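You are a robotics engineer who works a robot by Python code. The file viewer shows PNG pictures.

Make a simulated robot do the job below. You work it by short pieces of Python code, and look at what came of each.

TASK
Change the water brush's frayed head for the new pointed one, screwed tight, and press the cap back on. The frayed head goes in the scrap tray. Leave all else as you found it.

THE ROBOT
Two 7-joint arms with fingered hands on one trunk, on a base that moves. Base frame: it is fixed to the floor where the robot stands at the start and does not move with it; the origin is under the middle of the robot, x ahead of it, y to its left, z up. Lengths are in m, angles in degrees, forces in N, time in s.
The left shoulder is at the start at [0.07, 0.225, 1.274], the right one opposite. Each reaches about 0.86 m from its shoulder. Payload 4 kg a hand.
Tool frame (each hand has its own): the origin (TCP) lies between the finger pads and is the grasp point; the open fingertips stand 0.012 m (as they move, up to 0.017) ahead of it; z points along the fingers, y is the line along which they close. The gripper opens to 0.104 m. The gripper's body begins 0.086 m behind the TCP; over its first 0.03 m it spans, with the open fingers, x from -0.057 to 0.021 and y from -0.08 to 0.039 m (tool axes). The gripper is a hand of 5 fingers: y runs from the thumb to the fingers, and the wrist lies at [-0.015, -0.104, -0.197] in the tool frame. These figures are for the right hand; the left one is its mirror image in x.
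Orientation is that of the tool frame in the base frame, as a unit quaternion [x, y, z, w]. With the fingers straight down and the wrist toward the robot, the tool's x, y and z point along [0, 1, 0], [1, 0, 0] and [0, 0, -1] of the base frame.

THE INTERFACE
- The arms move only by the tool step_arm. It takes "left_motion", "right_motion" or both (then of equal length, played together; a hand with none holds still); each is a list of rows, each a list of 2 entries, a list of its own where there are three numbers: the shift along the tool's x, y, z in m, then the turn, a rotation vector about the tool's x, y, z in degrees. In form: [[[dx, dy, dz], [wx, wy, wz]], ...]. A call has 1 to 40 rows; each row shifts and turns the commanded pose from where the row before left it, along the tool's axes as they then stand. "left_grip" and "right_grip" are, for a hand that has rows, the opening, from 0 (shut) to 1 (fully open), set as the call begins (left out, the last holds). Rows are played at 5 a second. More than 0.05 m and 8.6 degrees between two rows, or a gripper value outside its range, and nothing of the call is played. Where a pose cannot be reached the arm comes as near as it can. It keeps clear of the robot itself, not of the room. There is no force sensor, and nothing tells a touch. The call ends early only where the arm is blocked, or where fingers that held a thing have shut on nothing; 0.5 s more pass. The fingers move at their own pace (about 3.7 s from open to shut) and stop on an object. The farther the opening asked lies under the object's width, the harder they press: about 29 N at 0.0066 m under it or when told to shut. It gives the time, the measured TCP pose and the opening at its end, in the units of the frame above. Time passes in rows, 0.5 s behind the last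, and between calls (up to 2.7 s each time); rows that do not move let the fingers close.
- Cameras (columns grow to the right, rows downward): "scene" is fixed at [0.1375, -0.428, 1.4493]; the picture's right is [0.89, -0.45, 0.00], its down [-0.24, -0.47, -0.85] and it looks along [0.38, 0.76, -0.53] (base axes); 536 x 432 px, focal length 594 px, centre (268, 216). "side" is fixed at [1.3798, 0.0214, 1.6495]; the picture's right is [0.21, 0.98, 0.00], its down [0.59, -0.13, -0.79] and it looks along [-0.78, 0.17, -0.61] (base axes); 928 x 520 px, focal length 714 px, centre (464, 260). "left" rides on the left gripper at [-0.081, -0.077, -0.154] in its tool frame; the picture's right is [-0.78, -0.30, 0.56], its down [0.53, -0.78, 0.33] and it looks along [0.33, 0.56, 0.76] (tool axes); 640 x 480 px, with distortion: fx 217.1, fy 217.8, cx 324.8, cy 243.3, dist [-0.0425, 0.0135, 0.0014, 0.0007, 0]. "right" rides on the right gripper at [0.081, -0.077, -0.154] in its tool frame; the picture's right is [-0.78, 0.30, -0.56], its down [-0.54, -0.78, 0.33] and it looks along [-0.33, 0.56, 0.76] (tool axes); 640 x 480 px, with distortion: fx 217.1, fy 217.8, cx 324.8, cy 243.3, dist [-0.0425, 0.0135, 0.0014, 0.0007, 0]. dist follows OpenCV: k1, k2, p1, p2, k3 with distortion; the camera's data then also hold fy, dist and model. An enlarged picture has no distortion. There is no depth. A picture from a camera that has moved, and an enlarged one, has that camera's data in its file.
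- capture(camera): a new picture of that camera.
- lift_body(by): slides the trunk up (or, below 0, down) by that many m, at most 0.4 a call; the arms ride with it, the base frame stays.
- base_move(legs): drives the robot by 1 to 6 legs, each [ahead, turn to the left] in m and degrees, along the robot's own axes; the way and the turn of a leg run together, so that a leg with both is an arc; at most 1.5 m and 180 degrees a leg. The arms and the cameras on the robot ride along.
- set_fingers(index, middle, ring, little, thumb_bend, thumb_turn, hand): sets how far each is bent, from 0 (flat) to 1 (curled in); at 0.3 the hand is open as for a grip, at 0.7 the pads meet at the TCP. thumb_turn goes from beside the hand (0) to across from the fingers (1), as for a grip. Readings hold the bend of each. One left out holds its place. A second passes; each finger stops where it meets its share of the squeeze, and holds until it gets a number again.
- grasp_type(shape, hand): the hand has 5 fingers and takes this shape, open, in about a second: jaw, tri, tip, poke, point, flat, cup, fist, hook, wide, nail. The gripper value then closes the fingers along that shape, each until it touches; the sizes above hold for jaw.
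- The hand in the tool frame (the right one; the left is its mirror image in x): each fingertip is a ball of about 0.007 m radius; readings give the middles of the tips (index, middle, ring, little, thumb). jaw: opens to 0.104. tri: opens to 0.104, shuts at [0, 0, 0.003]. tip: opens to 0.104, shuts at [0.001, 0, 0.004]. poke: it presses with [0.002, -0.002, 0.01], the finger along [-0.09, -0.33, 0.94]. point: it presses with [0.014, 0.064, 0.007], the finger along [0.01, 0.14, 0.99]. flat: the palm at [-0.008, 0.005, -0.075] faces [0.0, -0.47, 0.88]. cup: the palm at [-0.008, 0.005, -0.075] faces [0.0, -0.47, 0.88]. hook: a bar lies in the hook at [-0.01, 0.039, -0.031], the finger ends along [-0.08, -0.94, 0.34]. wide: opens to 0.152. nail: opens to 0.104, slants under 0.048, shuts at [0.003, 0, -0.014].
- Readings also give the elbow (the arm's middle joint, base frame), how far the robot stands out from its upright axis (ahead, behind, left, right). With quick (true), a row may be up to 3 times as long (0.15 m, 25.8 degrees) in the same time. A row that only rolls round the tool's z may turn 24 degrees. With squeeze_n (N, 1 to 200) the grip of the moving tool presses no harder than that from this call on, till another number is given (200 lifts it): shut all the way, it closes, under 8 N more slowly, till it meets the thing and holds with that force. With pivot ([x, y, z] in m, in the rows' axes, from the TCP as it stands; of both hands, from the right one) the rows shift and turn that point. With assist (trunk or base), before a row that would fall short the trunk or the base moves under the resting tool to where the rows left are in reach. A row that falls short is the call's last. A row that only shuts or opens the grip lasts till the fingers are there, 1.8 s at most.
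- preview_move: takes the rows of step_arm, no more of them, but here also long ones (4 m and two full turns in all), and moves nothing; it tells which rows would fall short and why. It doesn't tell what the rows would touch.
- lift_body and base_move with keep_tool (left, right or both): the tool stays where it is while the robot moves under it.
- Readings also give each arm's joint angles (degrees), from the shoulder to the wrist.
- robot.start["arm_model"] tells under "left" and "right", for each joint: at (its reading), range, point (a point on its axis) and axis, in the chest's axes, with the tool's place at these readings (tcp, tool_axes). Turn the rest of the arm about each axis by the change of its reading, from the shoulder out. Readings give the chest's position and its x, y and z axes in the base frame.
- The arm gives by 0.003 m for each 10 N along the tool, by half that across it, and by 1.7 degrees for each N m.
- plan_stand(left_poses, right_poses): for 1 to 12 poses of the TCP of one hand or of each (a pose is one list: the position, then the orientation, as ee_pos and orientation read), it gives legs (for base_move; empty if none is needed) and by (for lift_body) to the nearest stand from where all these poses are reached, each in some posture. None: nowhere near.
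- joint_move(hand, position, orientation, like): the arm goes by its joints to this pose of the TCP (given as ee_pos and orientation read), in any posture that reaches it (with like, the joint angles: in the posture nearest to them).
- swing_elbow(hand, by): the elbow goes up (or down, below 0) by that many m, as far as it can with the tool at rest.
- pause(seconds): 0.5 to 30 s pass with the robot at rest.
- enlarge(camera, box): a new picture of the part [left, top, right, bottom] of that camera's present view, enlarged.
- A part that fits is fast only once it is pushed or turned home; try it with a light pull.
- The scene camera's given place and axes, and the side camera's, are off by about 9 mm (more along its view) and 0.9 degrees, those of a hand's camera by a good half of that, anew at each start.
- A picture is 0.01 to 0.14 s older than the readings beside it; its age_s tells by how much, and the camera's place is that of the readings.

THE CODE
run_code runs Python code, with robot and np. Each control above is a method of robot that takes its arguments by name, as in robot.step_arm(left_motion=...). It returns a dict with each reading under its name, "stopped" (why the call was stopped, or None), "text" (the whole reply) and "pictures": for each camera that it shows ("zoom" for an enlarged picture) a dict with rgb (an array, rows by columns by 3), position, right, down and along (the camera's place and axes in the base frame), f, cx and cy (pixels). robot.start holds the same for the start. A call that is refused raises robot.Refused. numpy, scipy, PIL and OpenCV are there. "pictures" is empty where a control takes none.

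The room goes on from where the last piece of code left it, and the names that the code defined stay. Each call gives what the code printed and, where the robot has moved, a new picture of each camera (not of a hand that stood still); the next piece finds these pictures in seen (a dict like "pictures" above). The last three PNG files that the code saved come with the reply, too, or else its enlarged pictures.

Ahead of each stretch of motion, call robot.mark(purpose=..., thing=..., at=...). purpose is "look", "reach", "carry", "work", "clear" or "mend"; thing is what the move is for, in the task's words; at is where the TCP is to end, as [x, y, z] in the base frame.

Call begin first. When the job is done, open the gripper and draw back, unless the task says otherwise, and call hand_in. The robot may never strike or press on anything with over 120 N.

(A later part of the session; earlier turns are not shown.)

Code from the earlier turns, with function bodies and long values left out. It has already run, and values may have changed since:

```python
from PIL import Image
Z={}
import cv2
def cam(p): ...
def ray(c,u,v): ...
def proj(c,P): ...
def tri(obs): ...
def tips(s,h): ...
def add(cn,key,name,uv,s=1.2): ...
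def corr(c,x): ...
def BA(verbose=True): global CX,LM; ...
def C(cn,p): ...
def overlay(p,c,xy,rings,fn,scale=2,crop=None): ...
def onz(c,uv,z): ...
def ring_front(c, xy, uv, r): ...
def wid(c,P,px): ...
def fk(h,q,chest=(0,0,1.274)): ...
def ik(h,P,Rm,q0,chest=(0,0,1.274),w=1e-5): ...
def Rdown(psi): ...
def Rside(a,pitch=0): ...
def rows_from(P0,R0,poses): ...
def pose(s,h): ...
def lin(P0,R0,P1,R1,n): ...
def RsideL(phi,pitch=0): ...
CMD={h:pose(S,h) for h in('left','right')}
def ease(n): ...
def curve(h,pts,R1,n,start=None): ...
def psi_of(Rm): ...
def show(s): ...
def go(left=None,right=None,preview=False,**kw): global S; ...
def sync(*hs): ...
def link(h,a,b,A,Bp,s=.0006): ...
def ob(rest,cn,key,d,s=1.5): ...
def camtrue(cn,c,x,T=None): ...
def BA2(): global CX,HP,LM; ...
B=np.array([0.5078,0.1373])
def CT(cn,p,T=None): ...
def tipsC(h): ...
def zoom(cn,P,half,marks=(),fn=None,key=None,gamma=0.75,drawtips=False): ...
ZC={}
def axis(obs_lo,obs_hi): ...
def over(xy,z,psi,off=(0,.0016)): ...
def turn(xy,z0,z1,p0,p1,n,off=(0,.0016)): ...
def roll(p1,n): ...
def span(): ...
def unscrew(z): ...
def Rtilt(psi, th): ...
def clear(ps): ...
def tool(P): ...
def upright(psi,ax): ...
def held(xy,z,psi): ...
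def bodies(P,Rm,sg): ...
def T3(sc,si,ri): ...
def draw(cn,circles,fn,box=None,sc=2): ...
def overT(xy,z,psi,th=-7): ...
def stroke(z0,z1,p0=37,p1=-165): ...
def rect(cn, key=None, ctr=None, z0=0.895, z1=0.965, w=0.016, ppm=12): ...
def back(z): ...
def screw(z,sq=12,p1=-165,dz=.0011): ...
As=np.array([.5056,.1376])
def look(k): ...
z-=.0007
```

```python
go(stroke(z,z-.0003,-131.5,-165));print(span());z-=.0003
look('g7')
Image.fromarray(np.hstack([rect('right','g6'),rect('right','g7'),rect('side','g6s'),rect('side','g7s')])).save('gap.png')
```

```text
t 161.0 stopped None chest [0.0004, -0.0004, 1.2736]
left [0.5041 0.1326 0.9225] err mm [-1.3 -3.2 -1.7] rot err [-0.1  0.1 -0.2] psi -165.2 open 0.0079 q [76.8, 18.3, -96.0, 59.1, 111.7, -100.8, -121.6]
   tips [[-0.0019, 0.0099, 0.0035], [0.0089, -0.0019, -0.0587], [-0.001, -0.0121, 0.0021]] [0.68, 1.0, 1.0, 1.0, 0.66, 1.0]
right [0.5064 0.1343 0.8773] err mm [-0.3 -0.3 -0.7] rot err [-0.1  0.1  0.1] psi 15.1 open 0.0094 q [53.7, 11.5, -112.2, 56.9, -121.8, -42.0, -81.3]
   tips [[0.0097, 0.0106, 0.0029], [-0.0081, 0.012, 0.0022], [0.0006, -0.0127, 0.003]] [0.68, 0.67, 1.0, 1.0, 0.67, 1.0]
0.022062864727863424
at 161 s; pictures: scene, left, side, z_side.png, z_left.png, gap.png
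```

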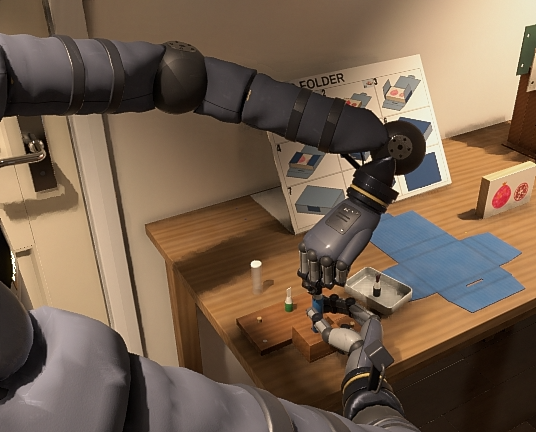

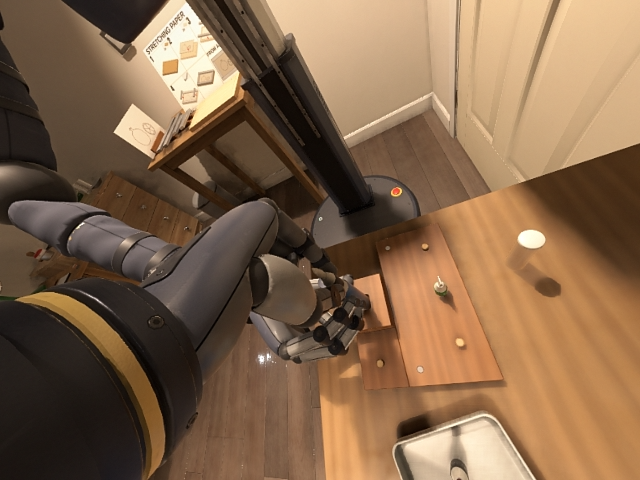

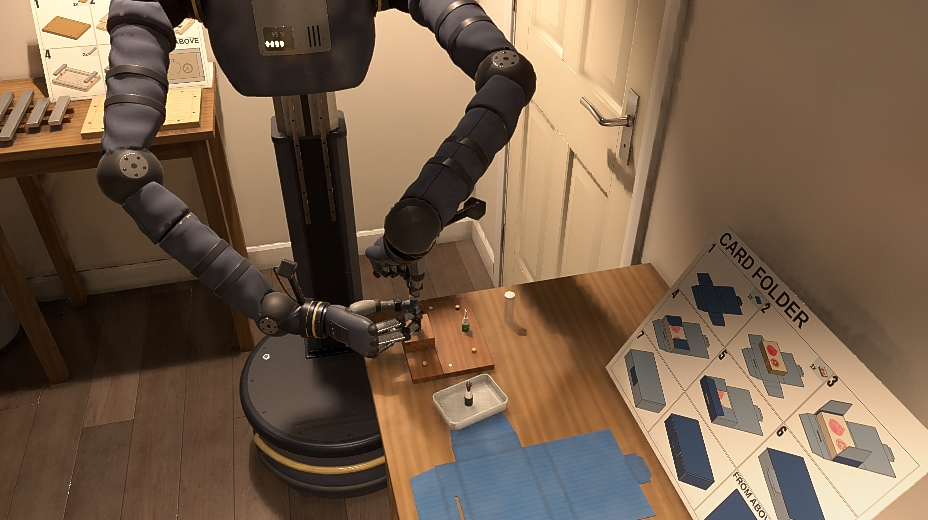

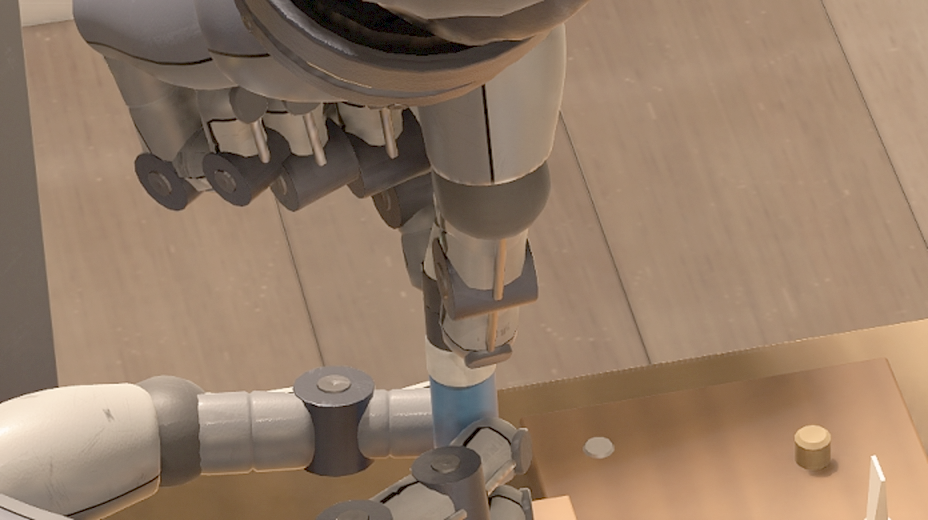

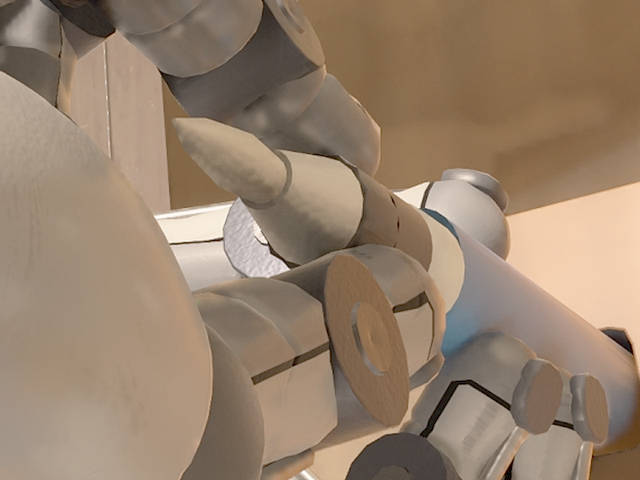

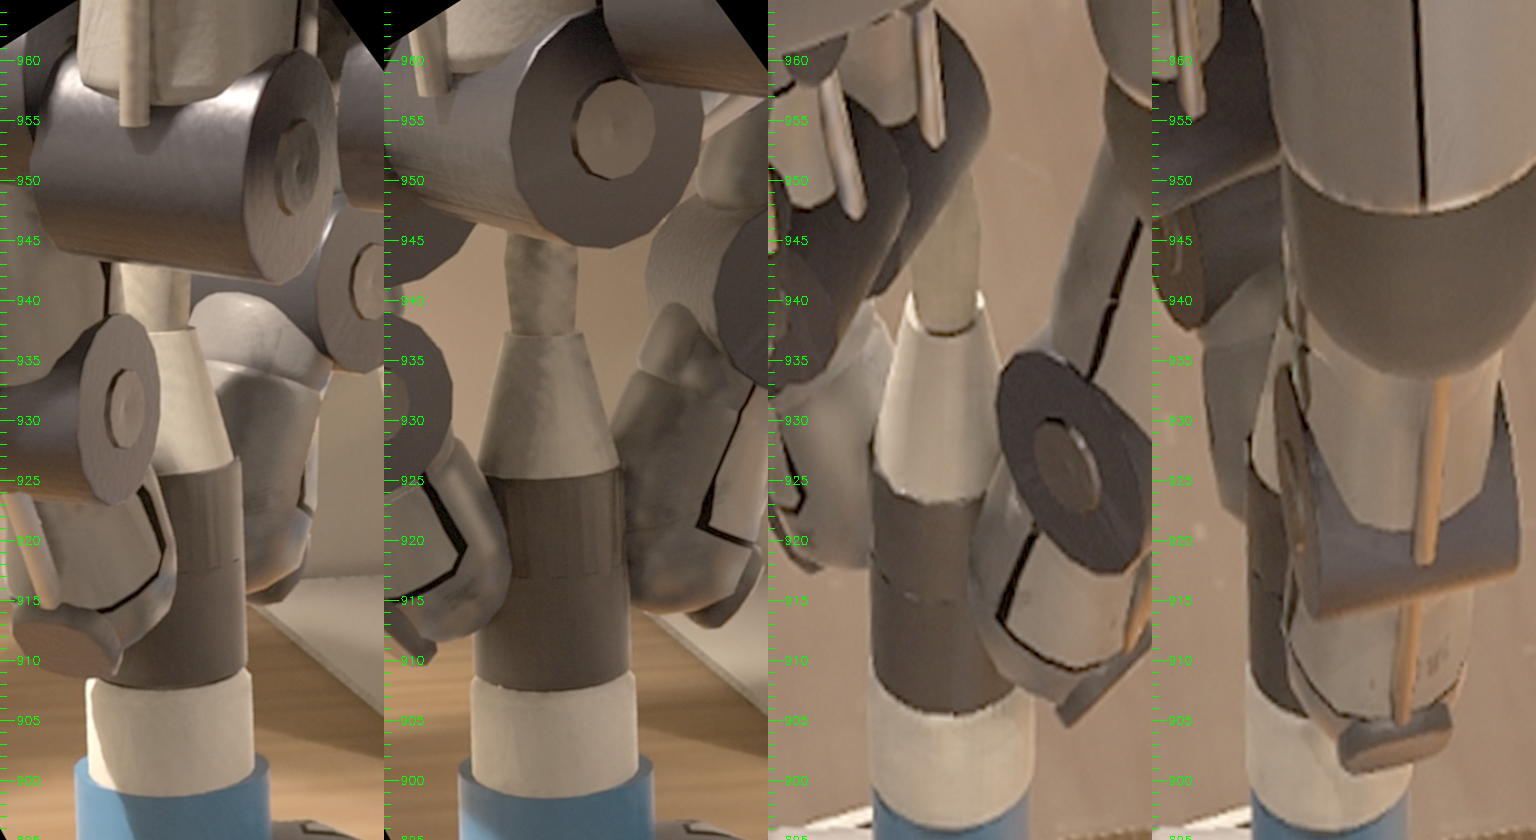

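```python
Ae=np.array([.5058,.1372])
ps=[overT(Ae,z,p) for p in np.linspace(-165,-205,7)[1:]]
if go(ps,preview=True):
    robot.mark(purpose='work',thing='new pointed head',at=ps[-1][0].tolist())
    go(ps);print(span())
    look('g8')
    Image.fromarray(np.hstack([rect('right','g7'),rect('right','g8'),rect('side','g7s'),rect('side','g8s')])).save('gap.png')
```

```text
every row is in reach
t 162.6 stopped None chest [0.0003, -0.0006, 1.274]
left [0.5037 0.1329 0.9229] err mm [-1.2 -3.7 -1.3] rot err [-0.4 -0.  -0.2] psi 154.8 open 0.0079 q [79.6, 13.1, -102.3, 64.8, 99.0, -108.0, -149.5]
   tips [[-0.0007, 0.0096, 0.0039], [0.0089, -0.0019, -0.0587], [-0.0032, -0.0122, 0.0032]] [0.66, 1.0, 1.0, 1.0, 0.66, 1.0]
right [0.5067 0.1341 0.8772] err mm [-0.  -0.5 -0.8] rot err [-0.2  0.1 -0. ] psi 15.0 open 0.0092 q [53.7, 11.4, -112.2, 56.7, -121.7, -42.0, -81.3]
   tips [[0.0097, 0.0106, 0.0029], [-0.0081, 0.012, 0.0022], [0.0006, -0.0127, 0.003]] [0.68, 0.67, 1.0, 1.0, 0.67, 1.0]
0.0219540429078564
at 163 s; pictures: scene, left, side, z_side.png, z_left.png, gap.png
```

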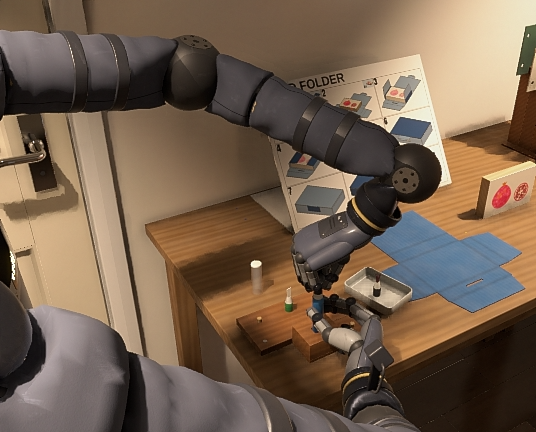

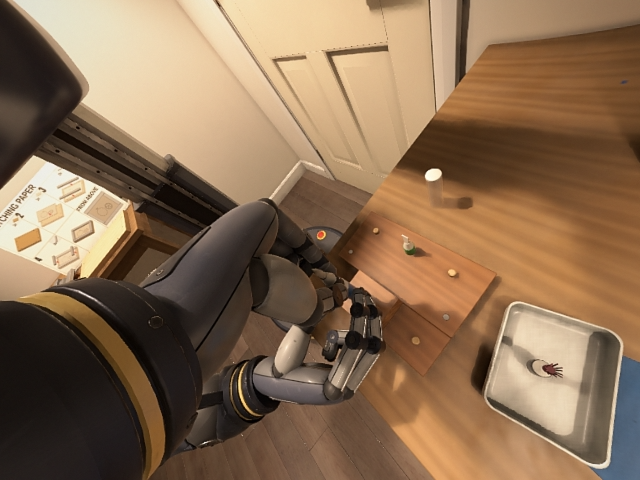

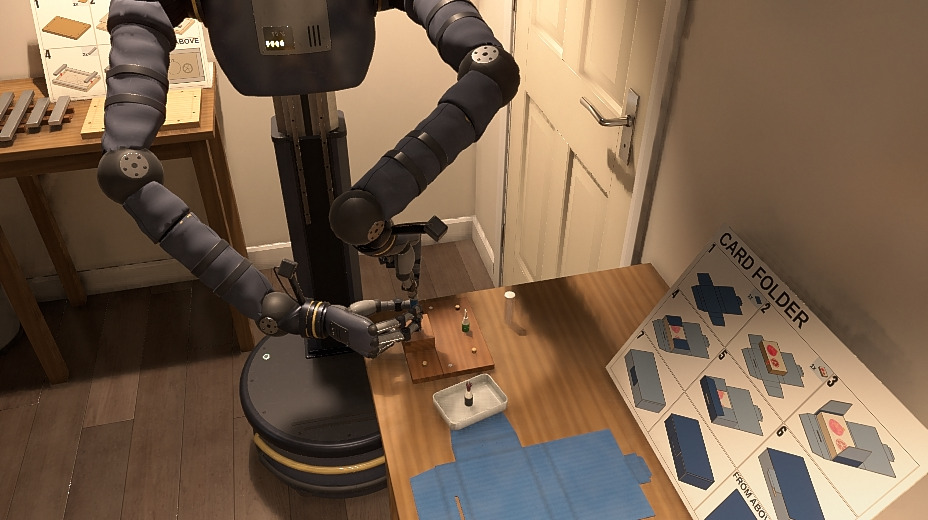

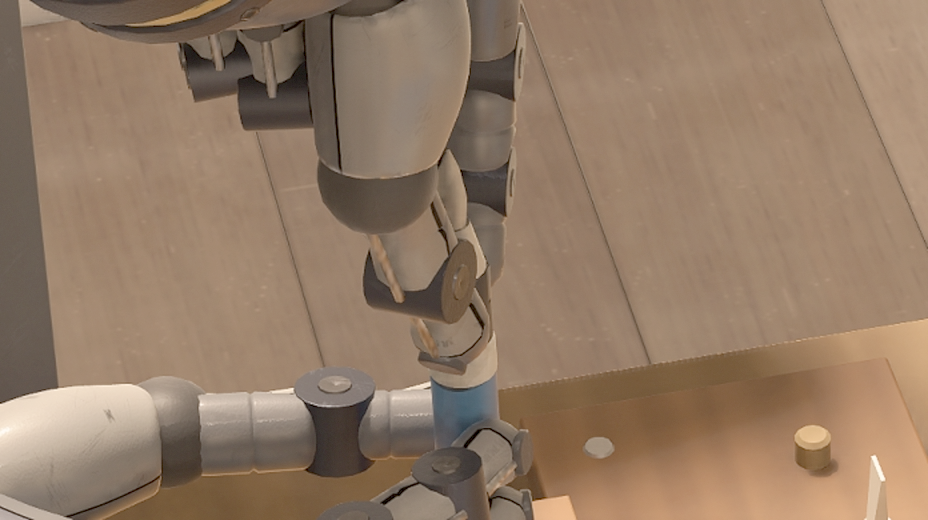

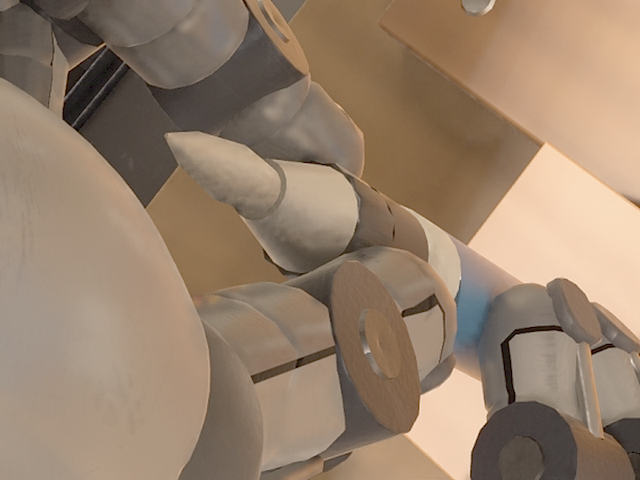

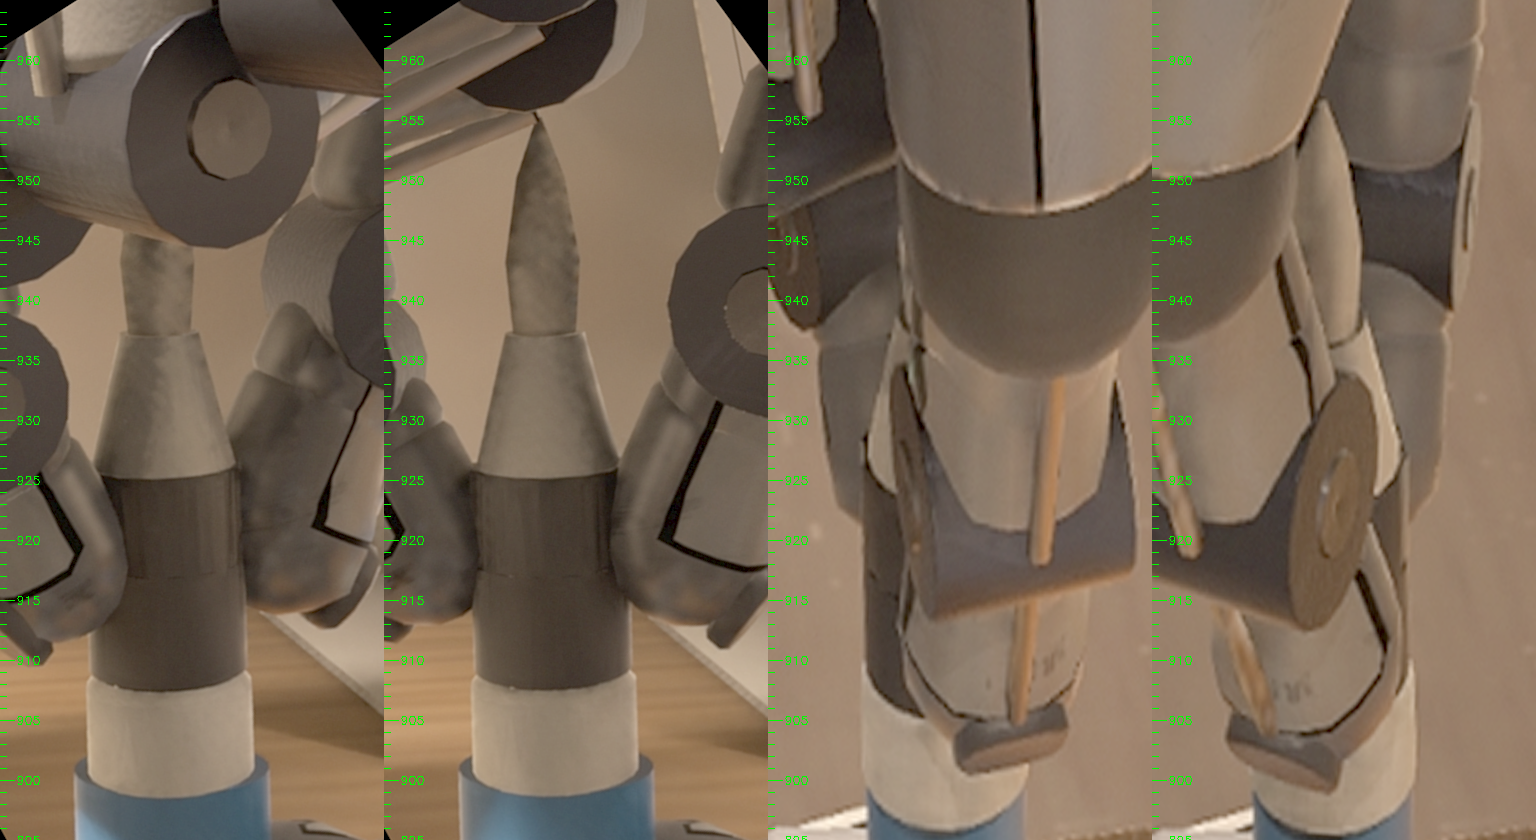

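```python
ims=[]
for k in('g6','g7','g8'):
    im=rect('right',k,ctr=(.5054,.1366),z0=.896,z1=.930,w=.010,ppm=26).astype(float).mean(2)
    im=np.clip(128+(im-cv2.GaussianBlur(im,(0,0),14))*9,0,255).astype('u1');ims.append(im)
Image.fromarray(np.hstack(ims)).save('fac.png')
ims=[]
for k in('g6l','g7l','g8l'):
    c=ZC[k];p=Z[k];print(p['f'],p['cx'],p['cy'])
    s=p['f']/Z['g8l']['f'];M_=np.array([[s/3,0,p['cx']+(230-Z['g8l']['cx'])*s],[0,s/3,p['cy']+(130-Z['g8l']['cy'])*s]])
    im=cv2.warpAffine(p['rgb'],M_,(720,600),flags=cv2.INTER_CUBIC|cv2.WARP_INVERSE_MAP);ims.append((255*(im/255.)**.5).astype('u1'))
Image.fromarray(np.hstack(ims)).save('facl.png')
```

```text
1729.4 286.4 -76.4
1729.4 278.3 -76.4
1729.4 270.2 -68.7
at 163 s; pictures: fac.png
```

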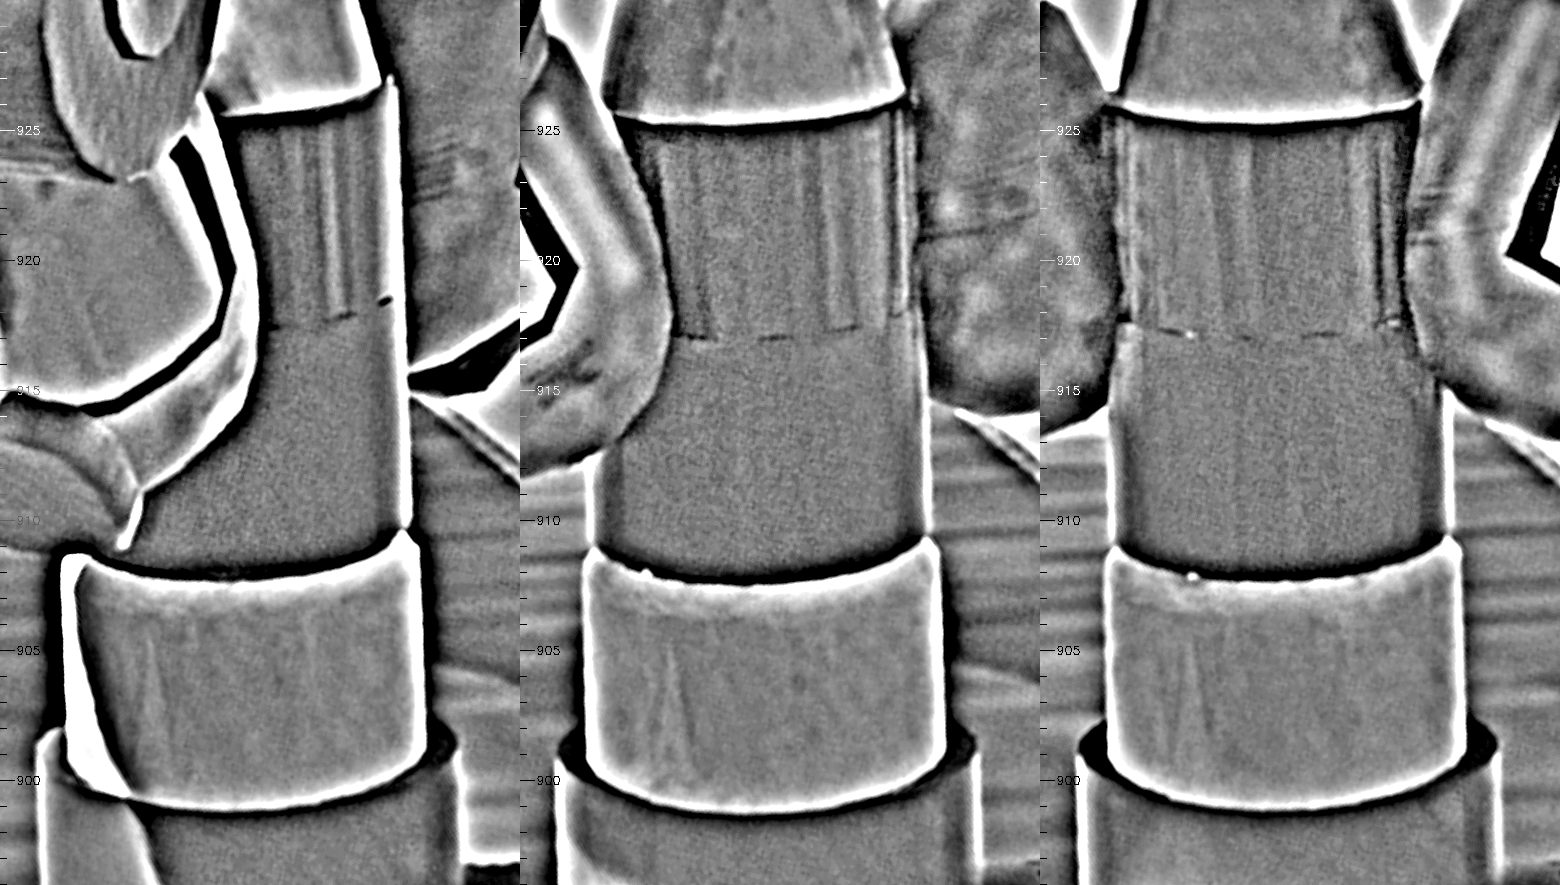

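```python
z=.9205;As=np.array([.5060,.1380])
robot.mark(purpose='work',thing='new pointed head',at=overT(As,z,14)[0].tolist())
go([CMD['left']]*2,left_grip=0.22)
n=26
go([overT(Ae+(As-Ae)*i/n,z,-205+219*i/n) for i in range(1,n+1)])
zoom('right',np.r_[B,.917],.022,key='h0',gamma=.55);zoom('side',np.r_[B,.928],.03,key='h0s',gamma=.55,drawtips=True);zoom('left',np.r_[B,.93],.036,gamma=.55,marks=[(np.r_[As,z-.0104],.0065),(np.r_[As,z+.0066],.0065)])
```

```text
t 164.9 stopped None chest [0.0001, -0.0005, 1.274]
left [0.5036 0.133  0.9228] err mm [-1.3 -3.6 -1.4] rot err [-0.4 -0.  -0.1] psi 154.9 open 0.0222 q [79.6, 13.1, -102.3, 64.7, 99.0, -108.0, -149.5]
   tips [[-0.0007, 0.0195, 0.0037], [0.0084, -0.0039, -0.0479], [-0.0004, -0.0192, 0.0024]] [0.6, 0.93, 0.95, 0.97, 0.61, 1.0]
right [0.5066 0.1338 0.8771] err mm [-0.1 -0.8 -0.9] rot err [-0.3  0.2  0.1] psi 15.1 open 0.0092 q [53.7, 11.4, -112.3, 56.7, -121.8, -42.1, -81.2]
   tips [[0.0106, 0.0104, 0.0032], [-0.0081, 0.012, 0.0022], [0.0006, -0.0127, 0.003]] [0.68, 0.67, 1.0, 1.0, 0.67, 1.0]
t 170.6 stopped None chest [0.0002, -0.0013, 1.2729]
left [0.5065 0.1382 0.9219] err mm [ 0.2 -0.8 -3. ] rot err [-0.1  0.2  0.2] psi 14.2 open 0.0222 q [64.4, 44.3, -90.0, 117.0, 27.7, -77.5, 97.6]
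   tips [[-0.0007, 0.0195, 0.0037], [0.0084, -0.0039, -0.0479], [-0.0004, -0.0192, 0.0024]] [0.6, 0.93, 0.95, 0.97, 0.61, 1.0]
right [0.5064 0.1339 0.8771] err mm [-0.3 -0.7 -0.9] rot err [-0.1  0.2  0.1] psi 15.1 open 0.0092 q [53.8, 11.6, -112.2, 57.0, -121.7, -41.9, -81.3]
   tips [[0.0106, 0.0104, 0.0032], [-0.0081, 0.012, 0.0022], [0.0006, -0.0127, 0.003]] [0.68, 0.67, 1.0, 1.0, 0.67, 1.0]
at 171 s; pictures: scene, left, side, z_right.png, z_side.png, z_left.png
```

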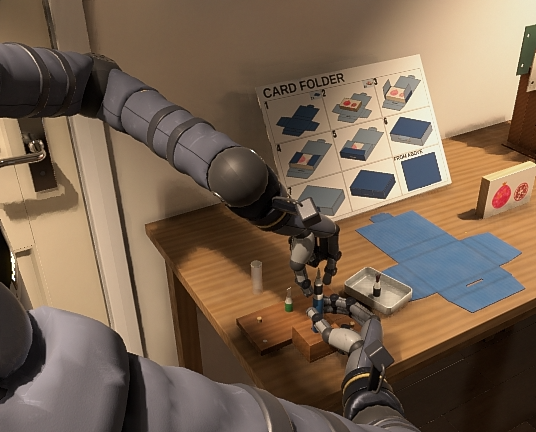

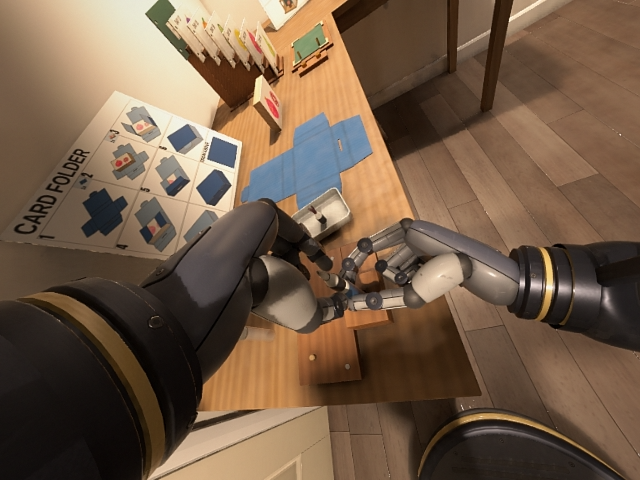

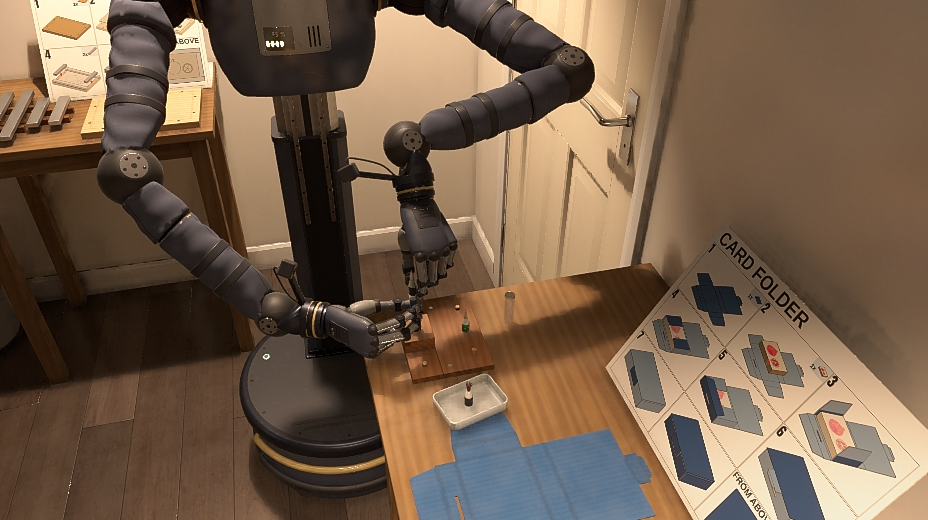

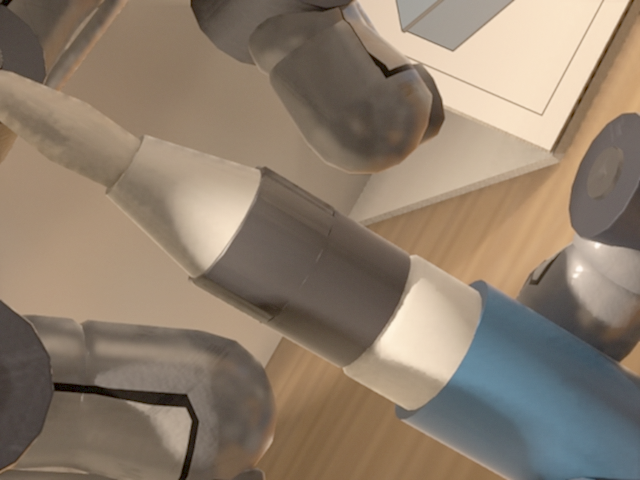

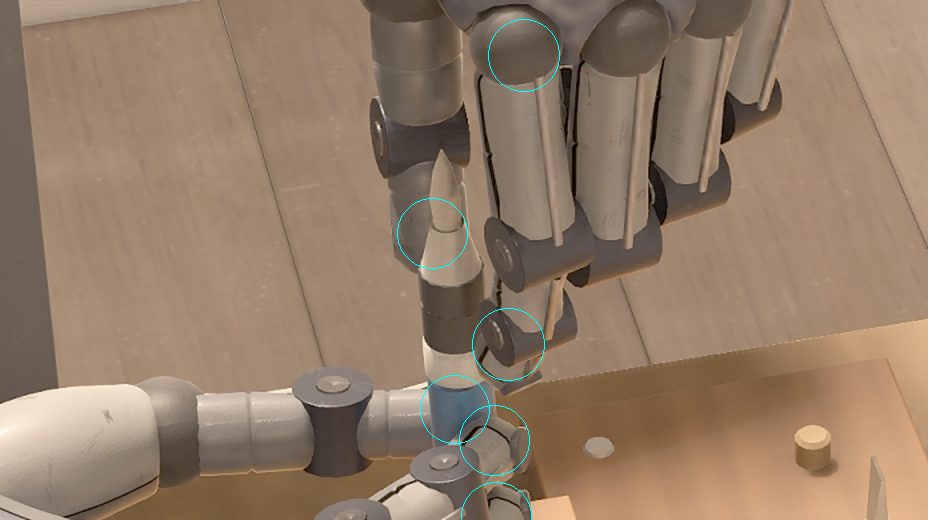

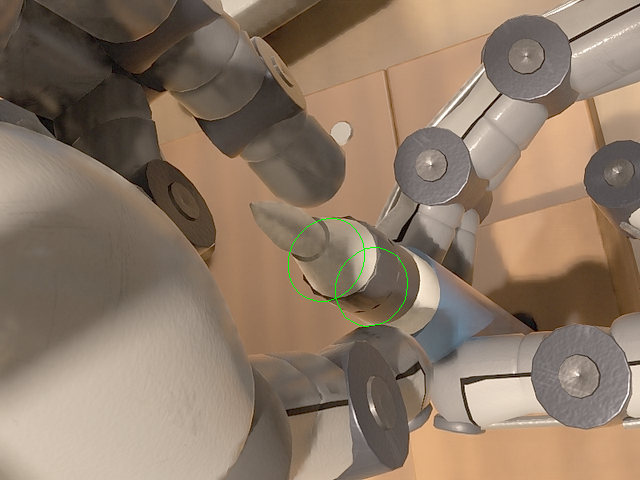

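```python
As=np.array([.5056,.1353]);z=.9203
go([overT(As,z,14)]*4,left_grip=0,squeeze_n=22);print(span())
def fac(k):
    im=rect('right',k,ctr=(.5054,.1360),z0=.896,z1=.930,w=.010,ppm=26).astype(float).mean(2)
    return np.clip(128+(im-cv2.GaussianBlur(im,(0,0),14))*7,0,255).astype('u1')
zoom('right',np.r_[B,.917],.022,key='h1',gamma=.55);zoom('left',np.r_[B,.925],.025,gamma=.5,key='h1l',fn='l1.png')
assert .0195<span()<.027
robot.mark(purpose='work',thing='new pointed head',at=overT(As,z,-18)[0].tolist())
go([overT(As,z,p) for p in np.linspace(14,-18,6)[1:]]);print(span())
zoom('right',np.r_[B,.917],.022,key='h2',gamma=.55);zoom('left',np.r_[B,.925],.025,gamma=.5,key='h2l',fn='l2.png')
Image.fromarray(np.hstack([np.array(Image.open(f)) for f in('l1.png','l2.png')])).save('l12.png')
Image.fromarray(np.hstack([fac(k) for k in('g8','h1','h2')])).save('fac.png')
```

```text
t 171.8 stopped None chest [0.0004, -0.0011, 1.273]
left [0.5063 0.1361 0.921 ] err mm [ 0.4 -0.2 -3.7] rot err [-0.1  0.2  0.1] psi 14.1 open 0.0085 q [64.3, 44.0, -90.1, 116.8, 27.7, -77.6, 97.6]
   tips [[-0.0005, 0.0082, 0.0038], [0.0086, -0.0047, -0.0498], [-0.0005, -0.0126, 0.002]] [0.68, 0.95, 0.97, 0.98, 0.66, 1.0]
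right [0.5068 0.1336 0.8771] err mm [ 0.1 -1.  -0.9] rot err [-0.1  0.2  0.1] psi 15.1 open 0.0092 q [53.8, 11.6, -112.2, 57.0, -121.7, -41.9, -81.3]
   tips [[0.0106, 0.0104, 0.0032], [-0.0081, 0.012, 0.0022], [0.0006, -0.0127, 0.003]] [0.68, 0.67, 1.0, 1.0, 0.67, 1.0]
0.02087773934122179
t 173.4 stopped None chest [0.0008, 0.0009, 1.2725]
left [0.5054 0.1359 0.922 ] err mm [-1.  -0.1 -2.7] rot err [-0.2 -0.2  0.2] psi -17.8 open 0.0078 q [69.5, 51.3, -94.7, 114.0, 39.5, -49.6, 64.3]
   tips [[-0.0021, 0.0092, 0.0037], [0.0081, -0.0026, -0.0582], [0.0, -0.0115, 0.003]] [0.68, 1.0, 1.0, 1.0, 0.66, 1.0]
right [0.5067 0.1344 0.8771] err mm [-0.  -0.2 -0.9] rot err [-0.1  0.  -0. ] psi 15.0 open 0.0101 q [53.7, 11.6, -112.1, 57.0, -121.7, -41.9, -81.5]
   tips [[0.0098, 0.0122, 0.0033], [-0.0079, 0.012, 0.0029], [-0.0002, -0.0117, 0.0029]] [0.67, 0.67, 1.0, 1.0, 0.67, 1.0]
0.02081802103947443
at 173 s; pictures: scene, left, side, l2.png, l12.png, fac.png
```

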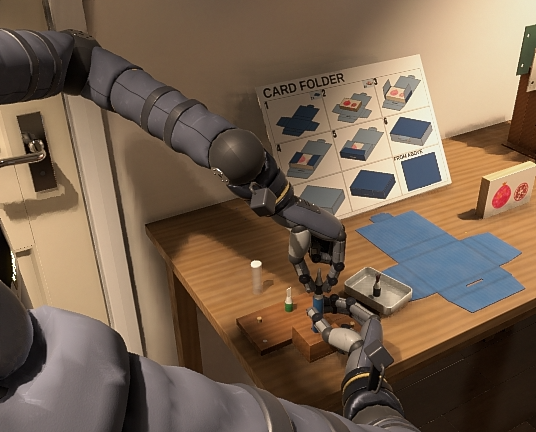

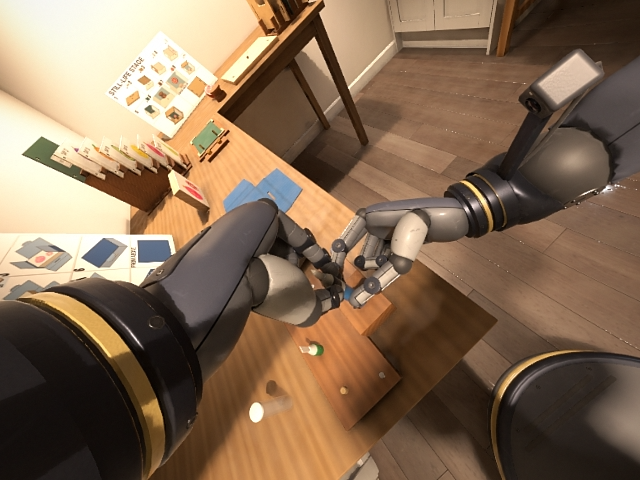

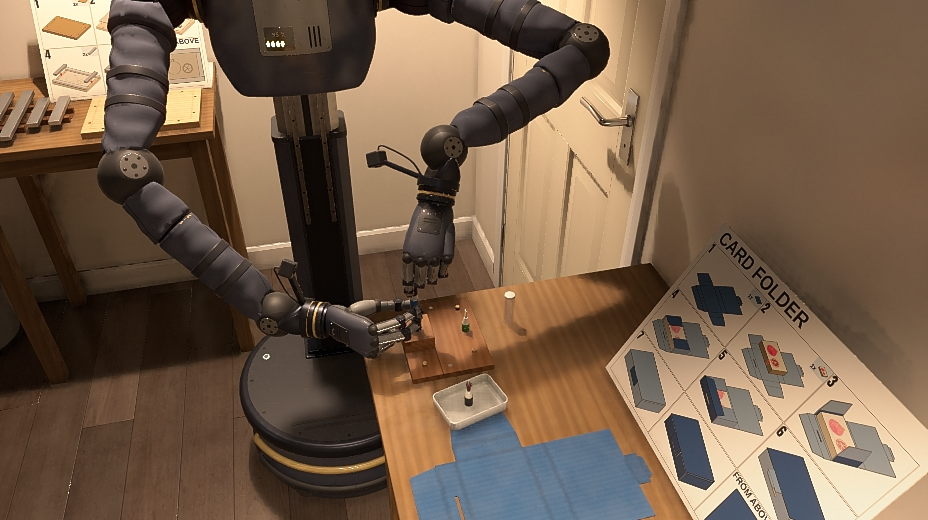

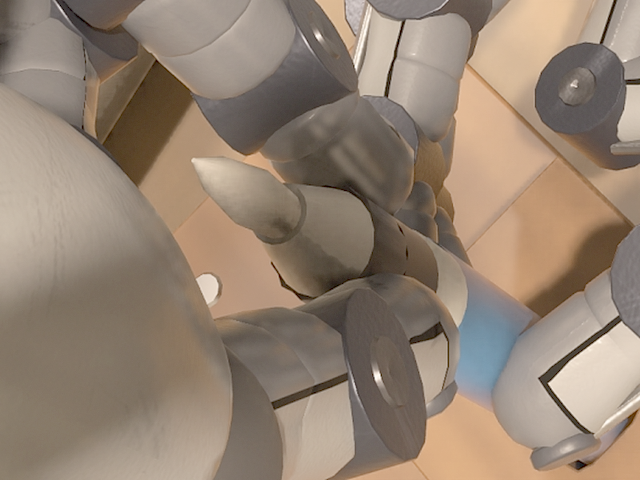

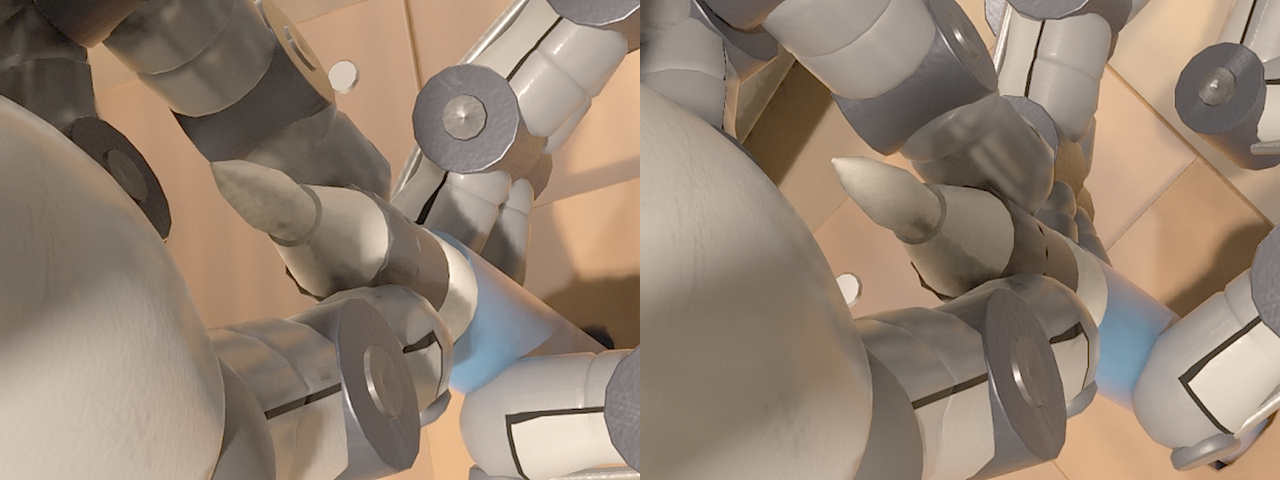

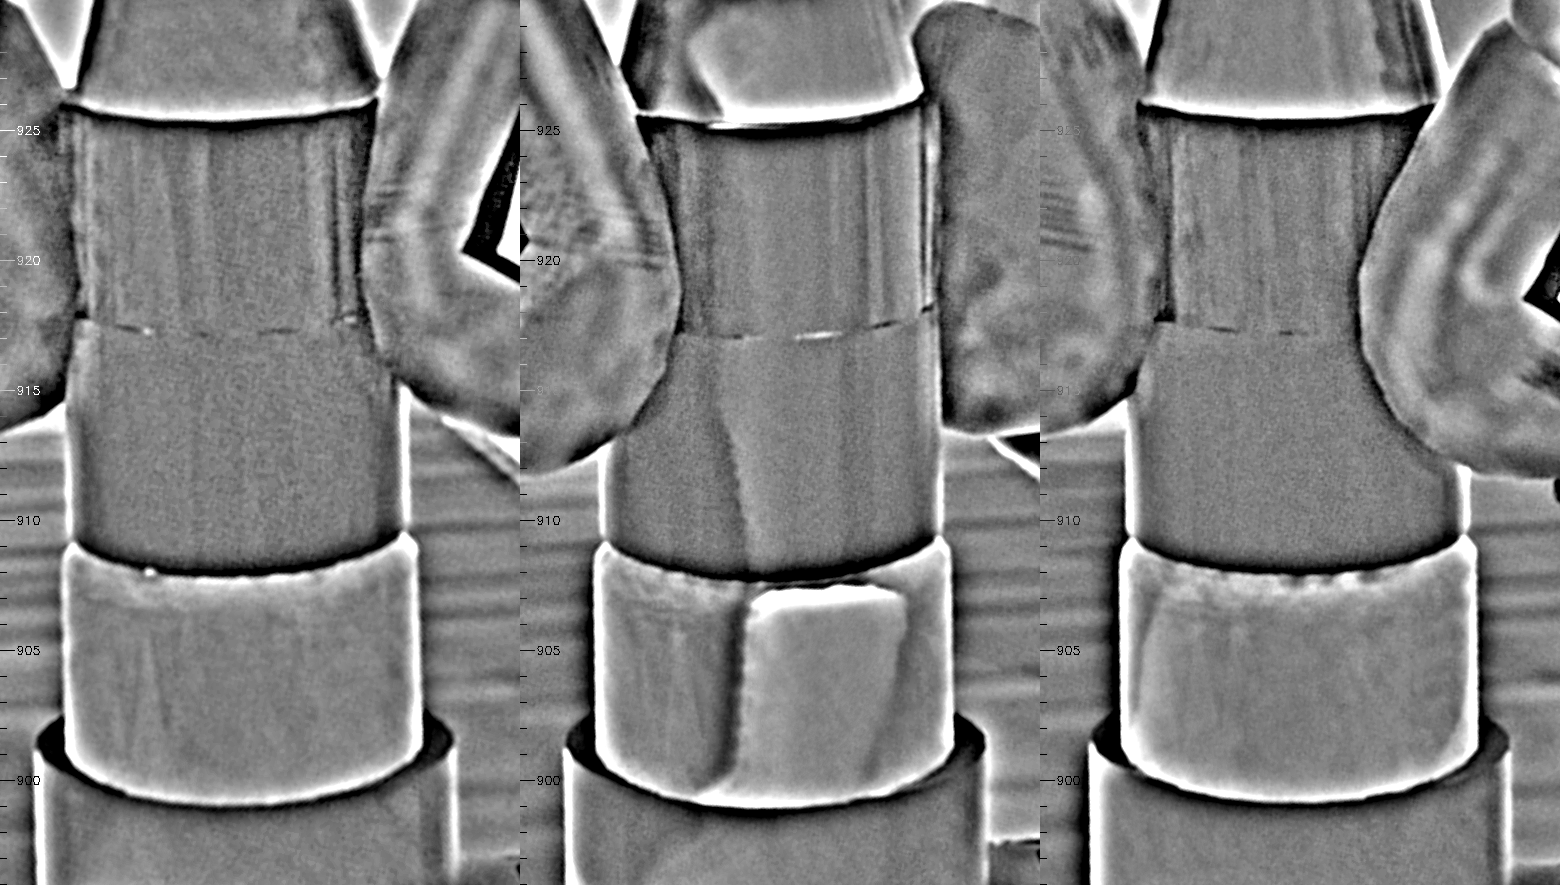

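```python
zoom('side',np.r_[B,.90],.03,key='h2s',gamma=.55,fn='s2.png');zoom('scene',np.r_[B,.905],.03,key='h2c',gamma=.55,fn='c2.png')
robot.mark(purpose='work',thing='new pointed head',at=overT(As,z,-39)[0].tolist())
go([overT(As,z,p) for p in np.linspace(-18,-39,5)[1:]]);print(span())
zoom('right',np.r_[B,.917],.022,key='h3',gamma=.55);zoom('left',np.r_[B,.925],.025,gamma=.5,key='h3l',fn='l3.png')
zoom('side',np.r_[B,.90],.03,key='h3s',gamma=.55,fn='s3.png');zoom('scene',np.r_[B,.905],.03,key='h3c',gamma=.55,fn='c3.png')
Image.fromarray(np.hstack([np.array(Image.open(f)) for f in('l2.png','l3.png')])).save('l12.png')
Image.fromarray(np.hstack([rect('side',k,z0=.875,z1=.935,w=.013) for k in('h0s','h2s','h3s','h2c','h3c')])).save('gap.png')
Image.fromarray(np.hstack([fac(k) for k in('h1','h2','h3')])).save('fac.png')
```

```text
t 174.7 stopped None chest [0.0002, 0.0002, 1.2739]
left [0.5079 0.135  0.9225] err mm [ 1.3 -0.7 -2.2] rot err [-0.3 -0.3 -0.1] psi -39.1 open 0.0071 q [77.2, 51.7, -102.5, 107.4, 63.1, -34.3, 30.0]
   tips [[-0.0008, 0.0094, 0.0036], [0.0085, -0.0016, -0.0589], [-0.0021, -0.0122, 0.0032]] [0.67, 1.0, 1.0, 1.0, 0.66, 1.0]
right [0.507  0.1343 0.877 ] err mm [ 0.3 -0.3 -1. ] rot err [-0.1  0.  -0. ] psi 15.0 open 0.0101 q [53.6, 11.4, -112.2, 56.7, -121.7, -42.0, -81.3]
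   tips [[0.0098, 0.0122, 0.0033], [-0.0079, 0.012, 0.0029], [-0.0002, -0.0117, 0.0029]] [0.67, 0.67, 1.0, 1.0, 0.67, 1.0]
0.021642781706610638
at 175 s; pictures: scene, left, side, l12.png, gap.png, fac.png
```

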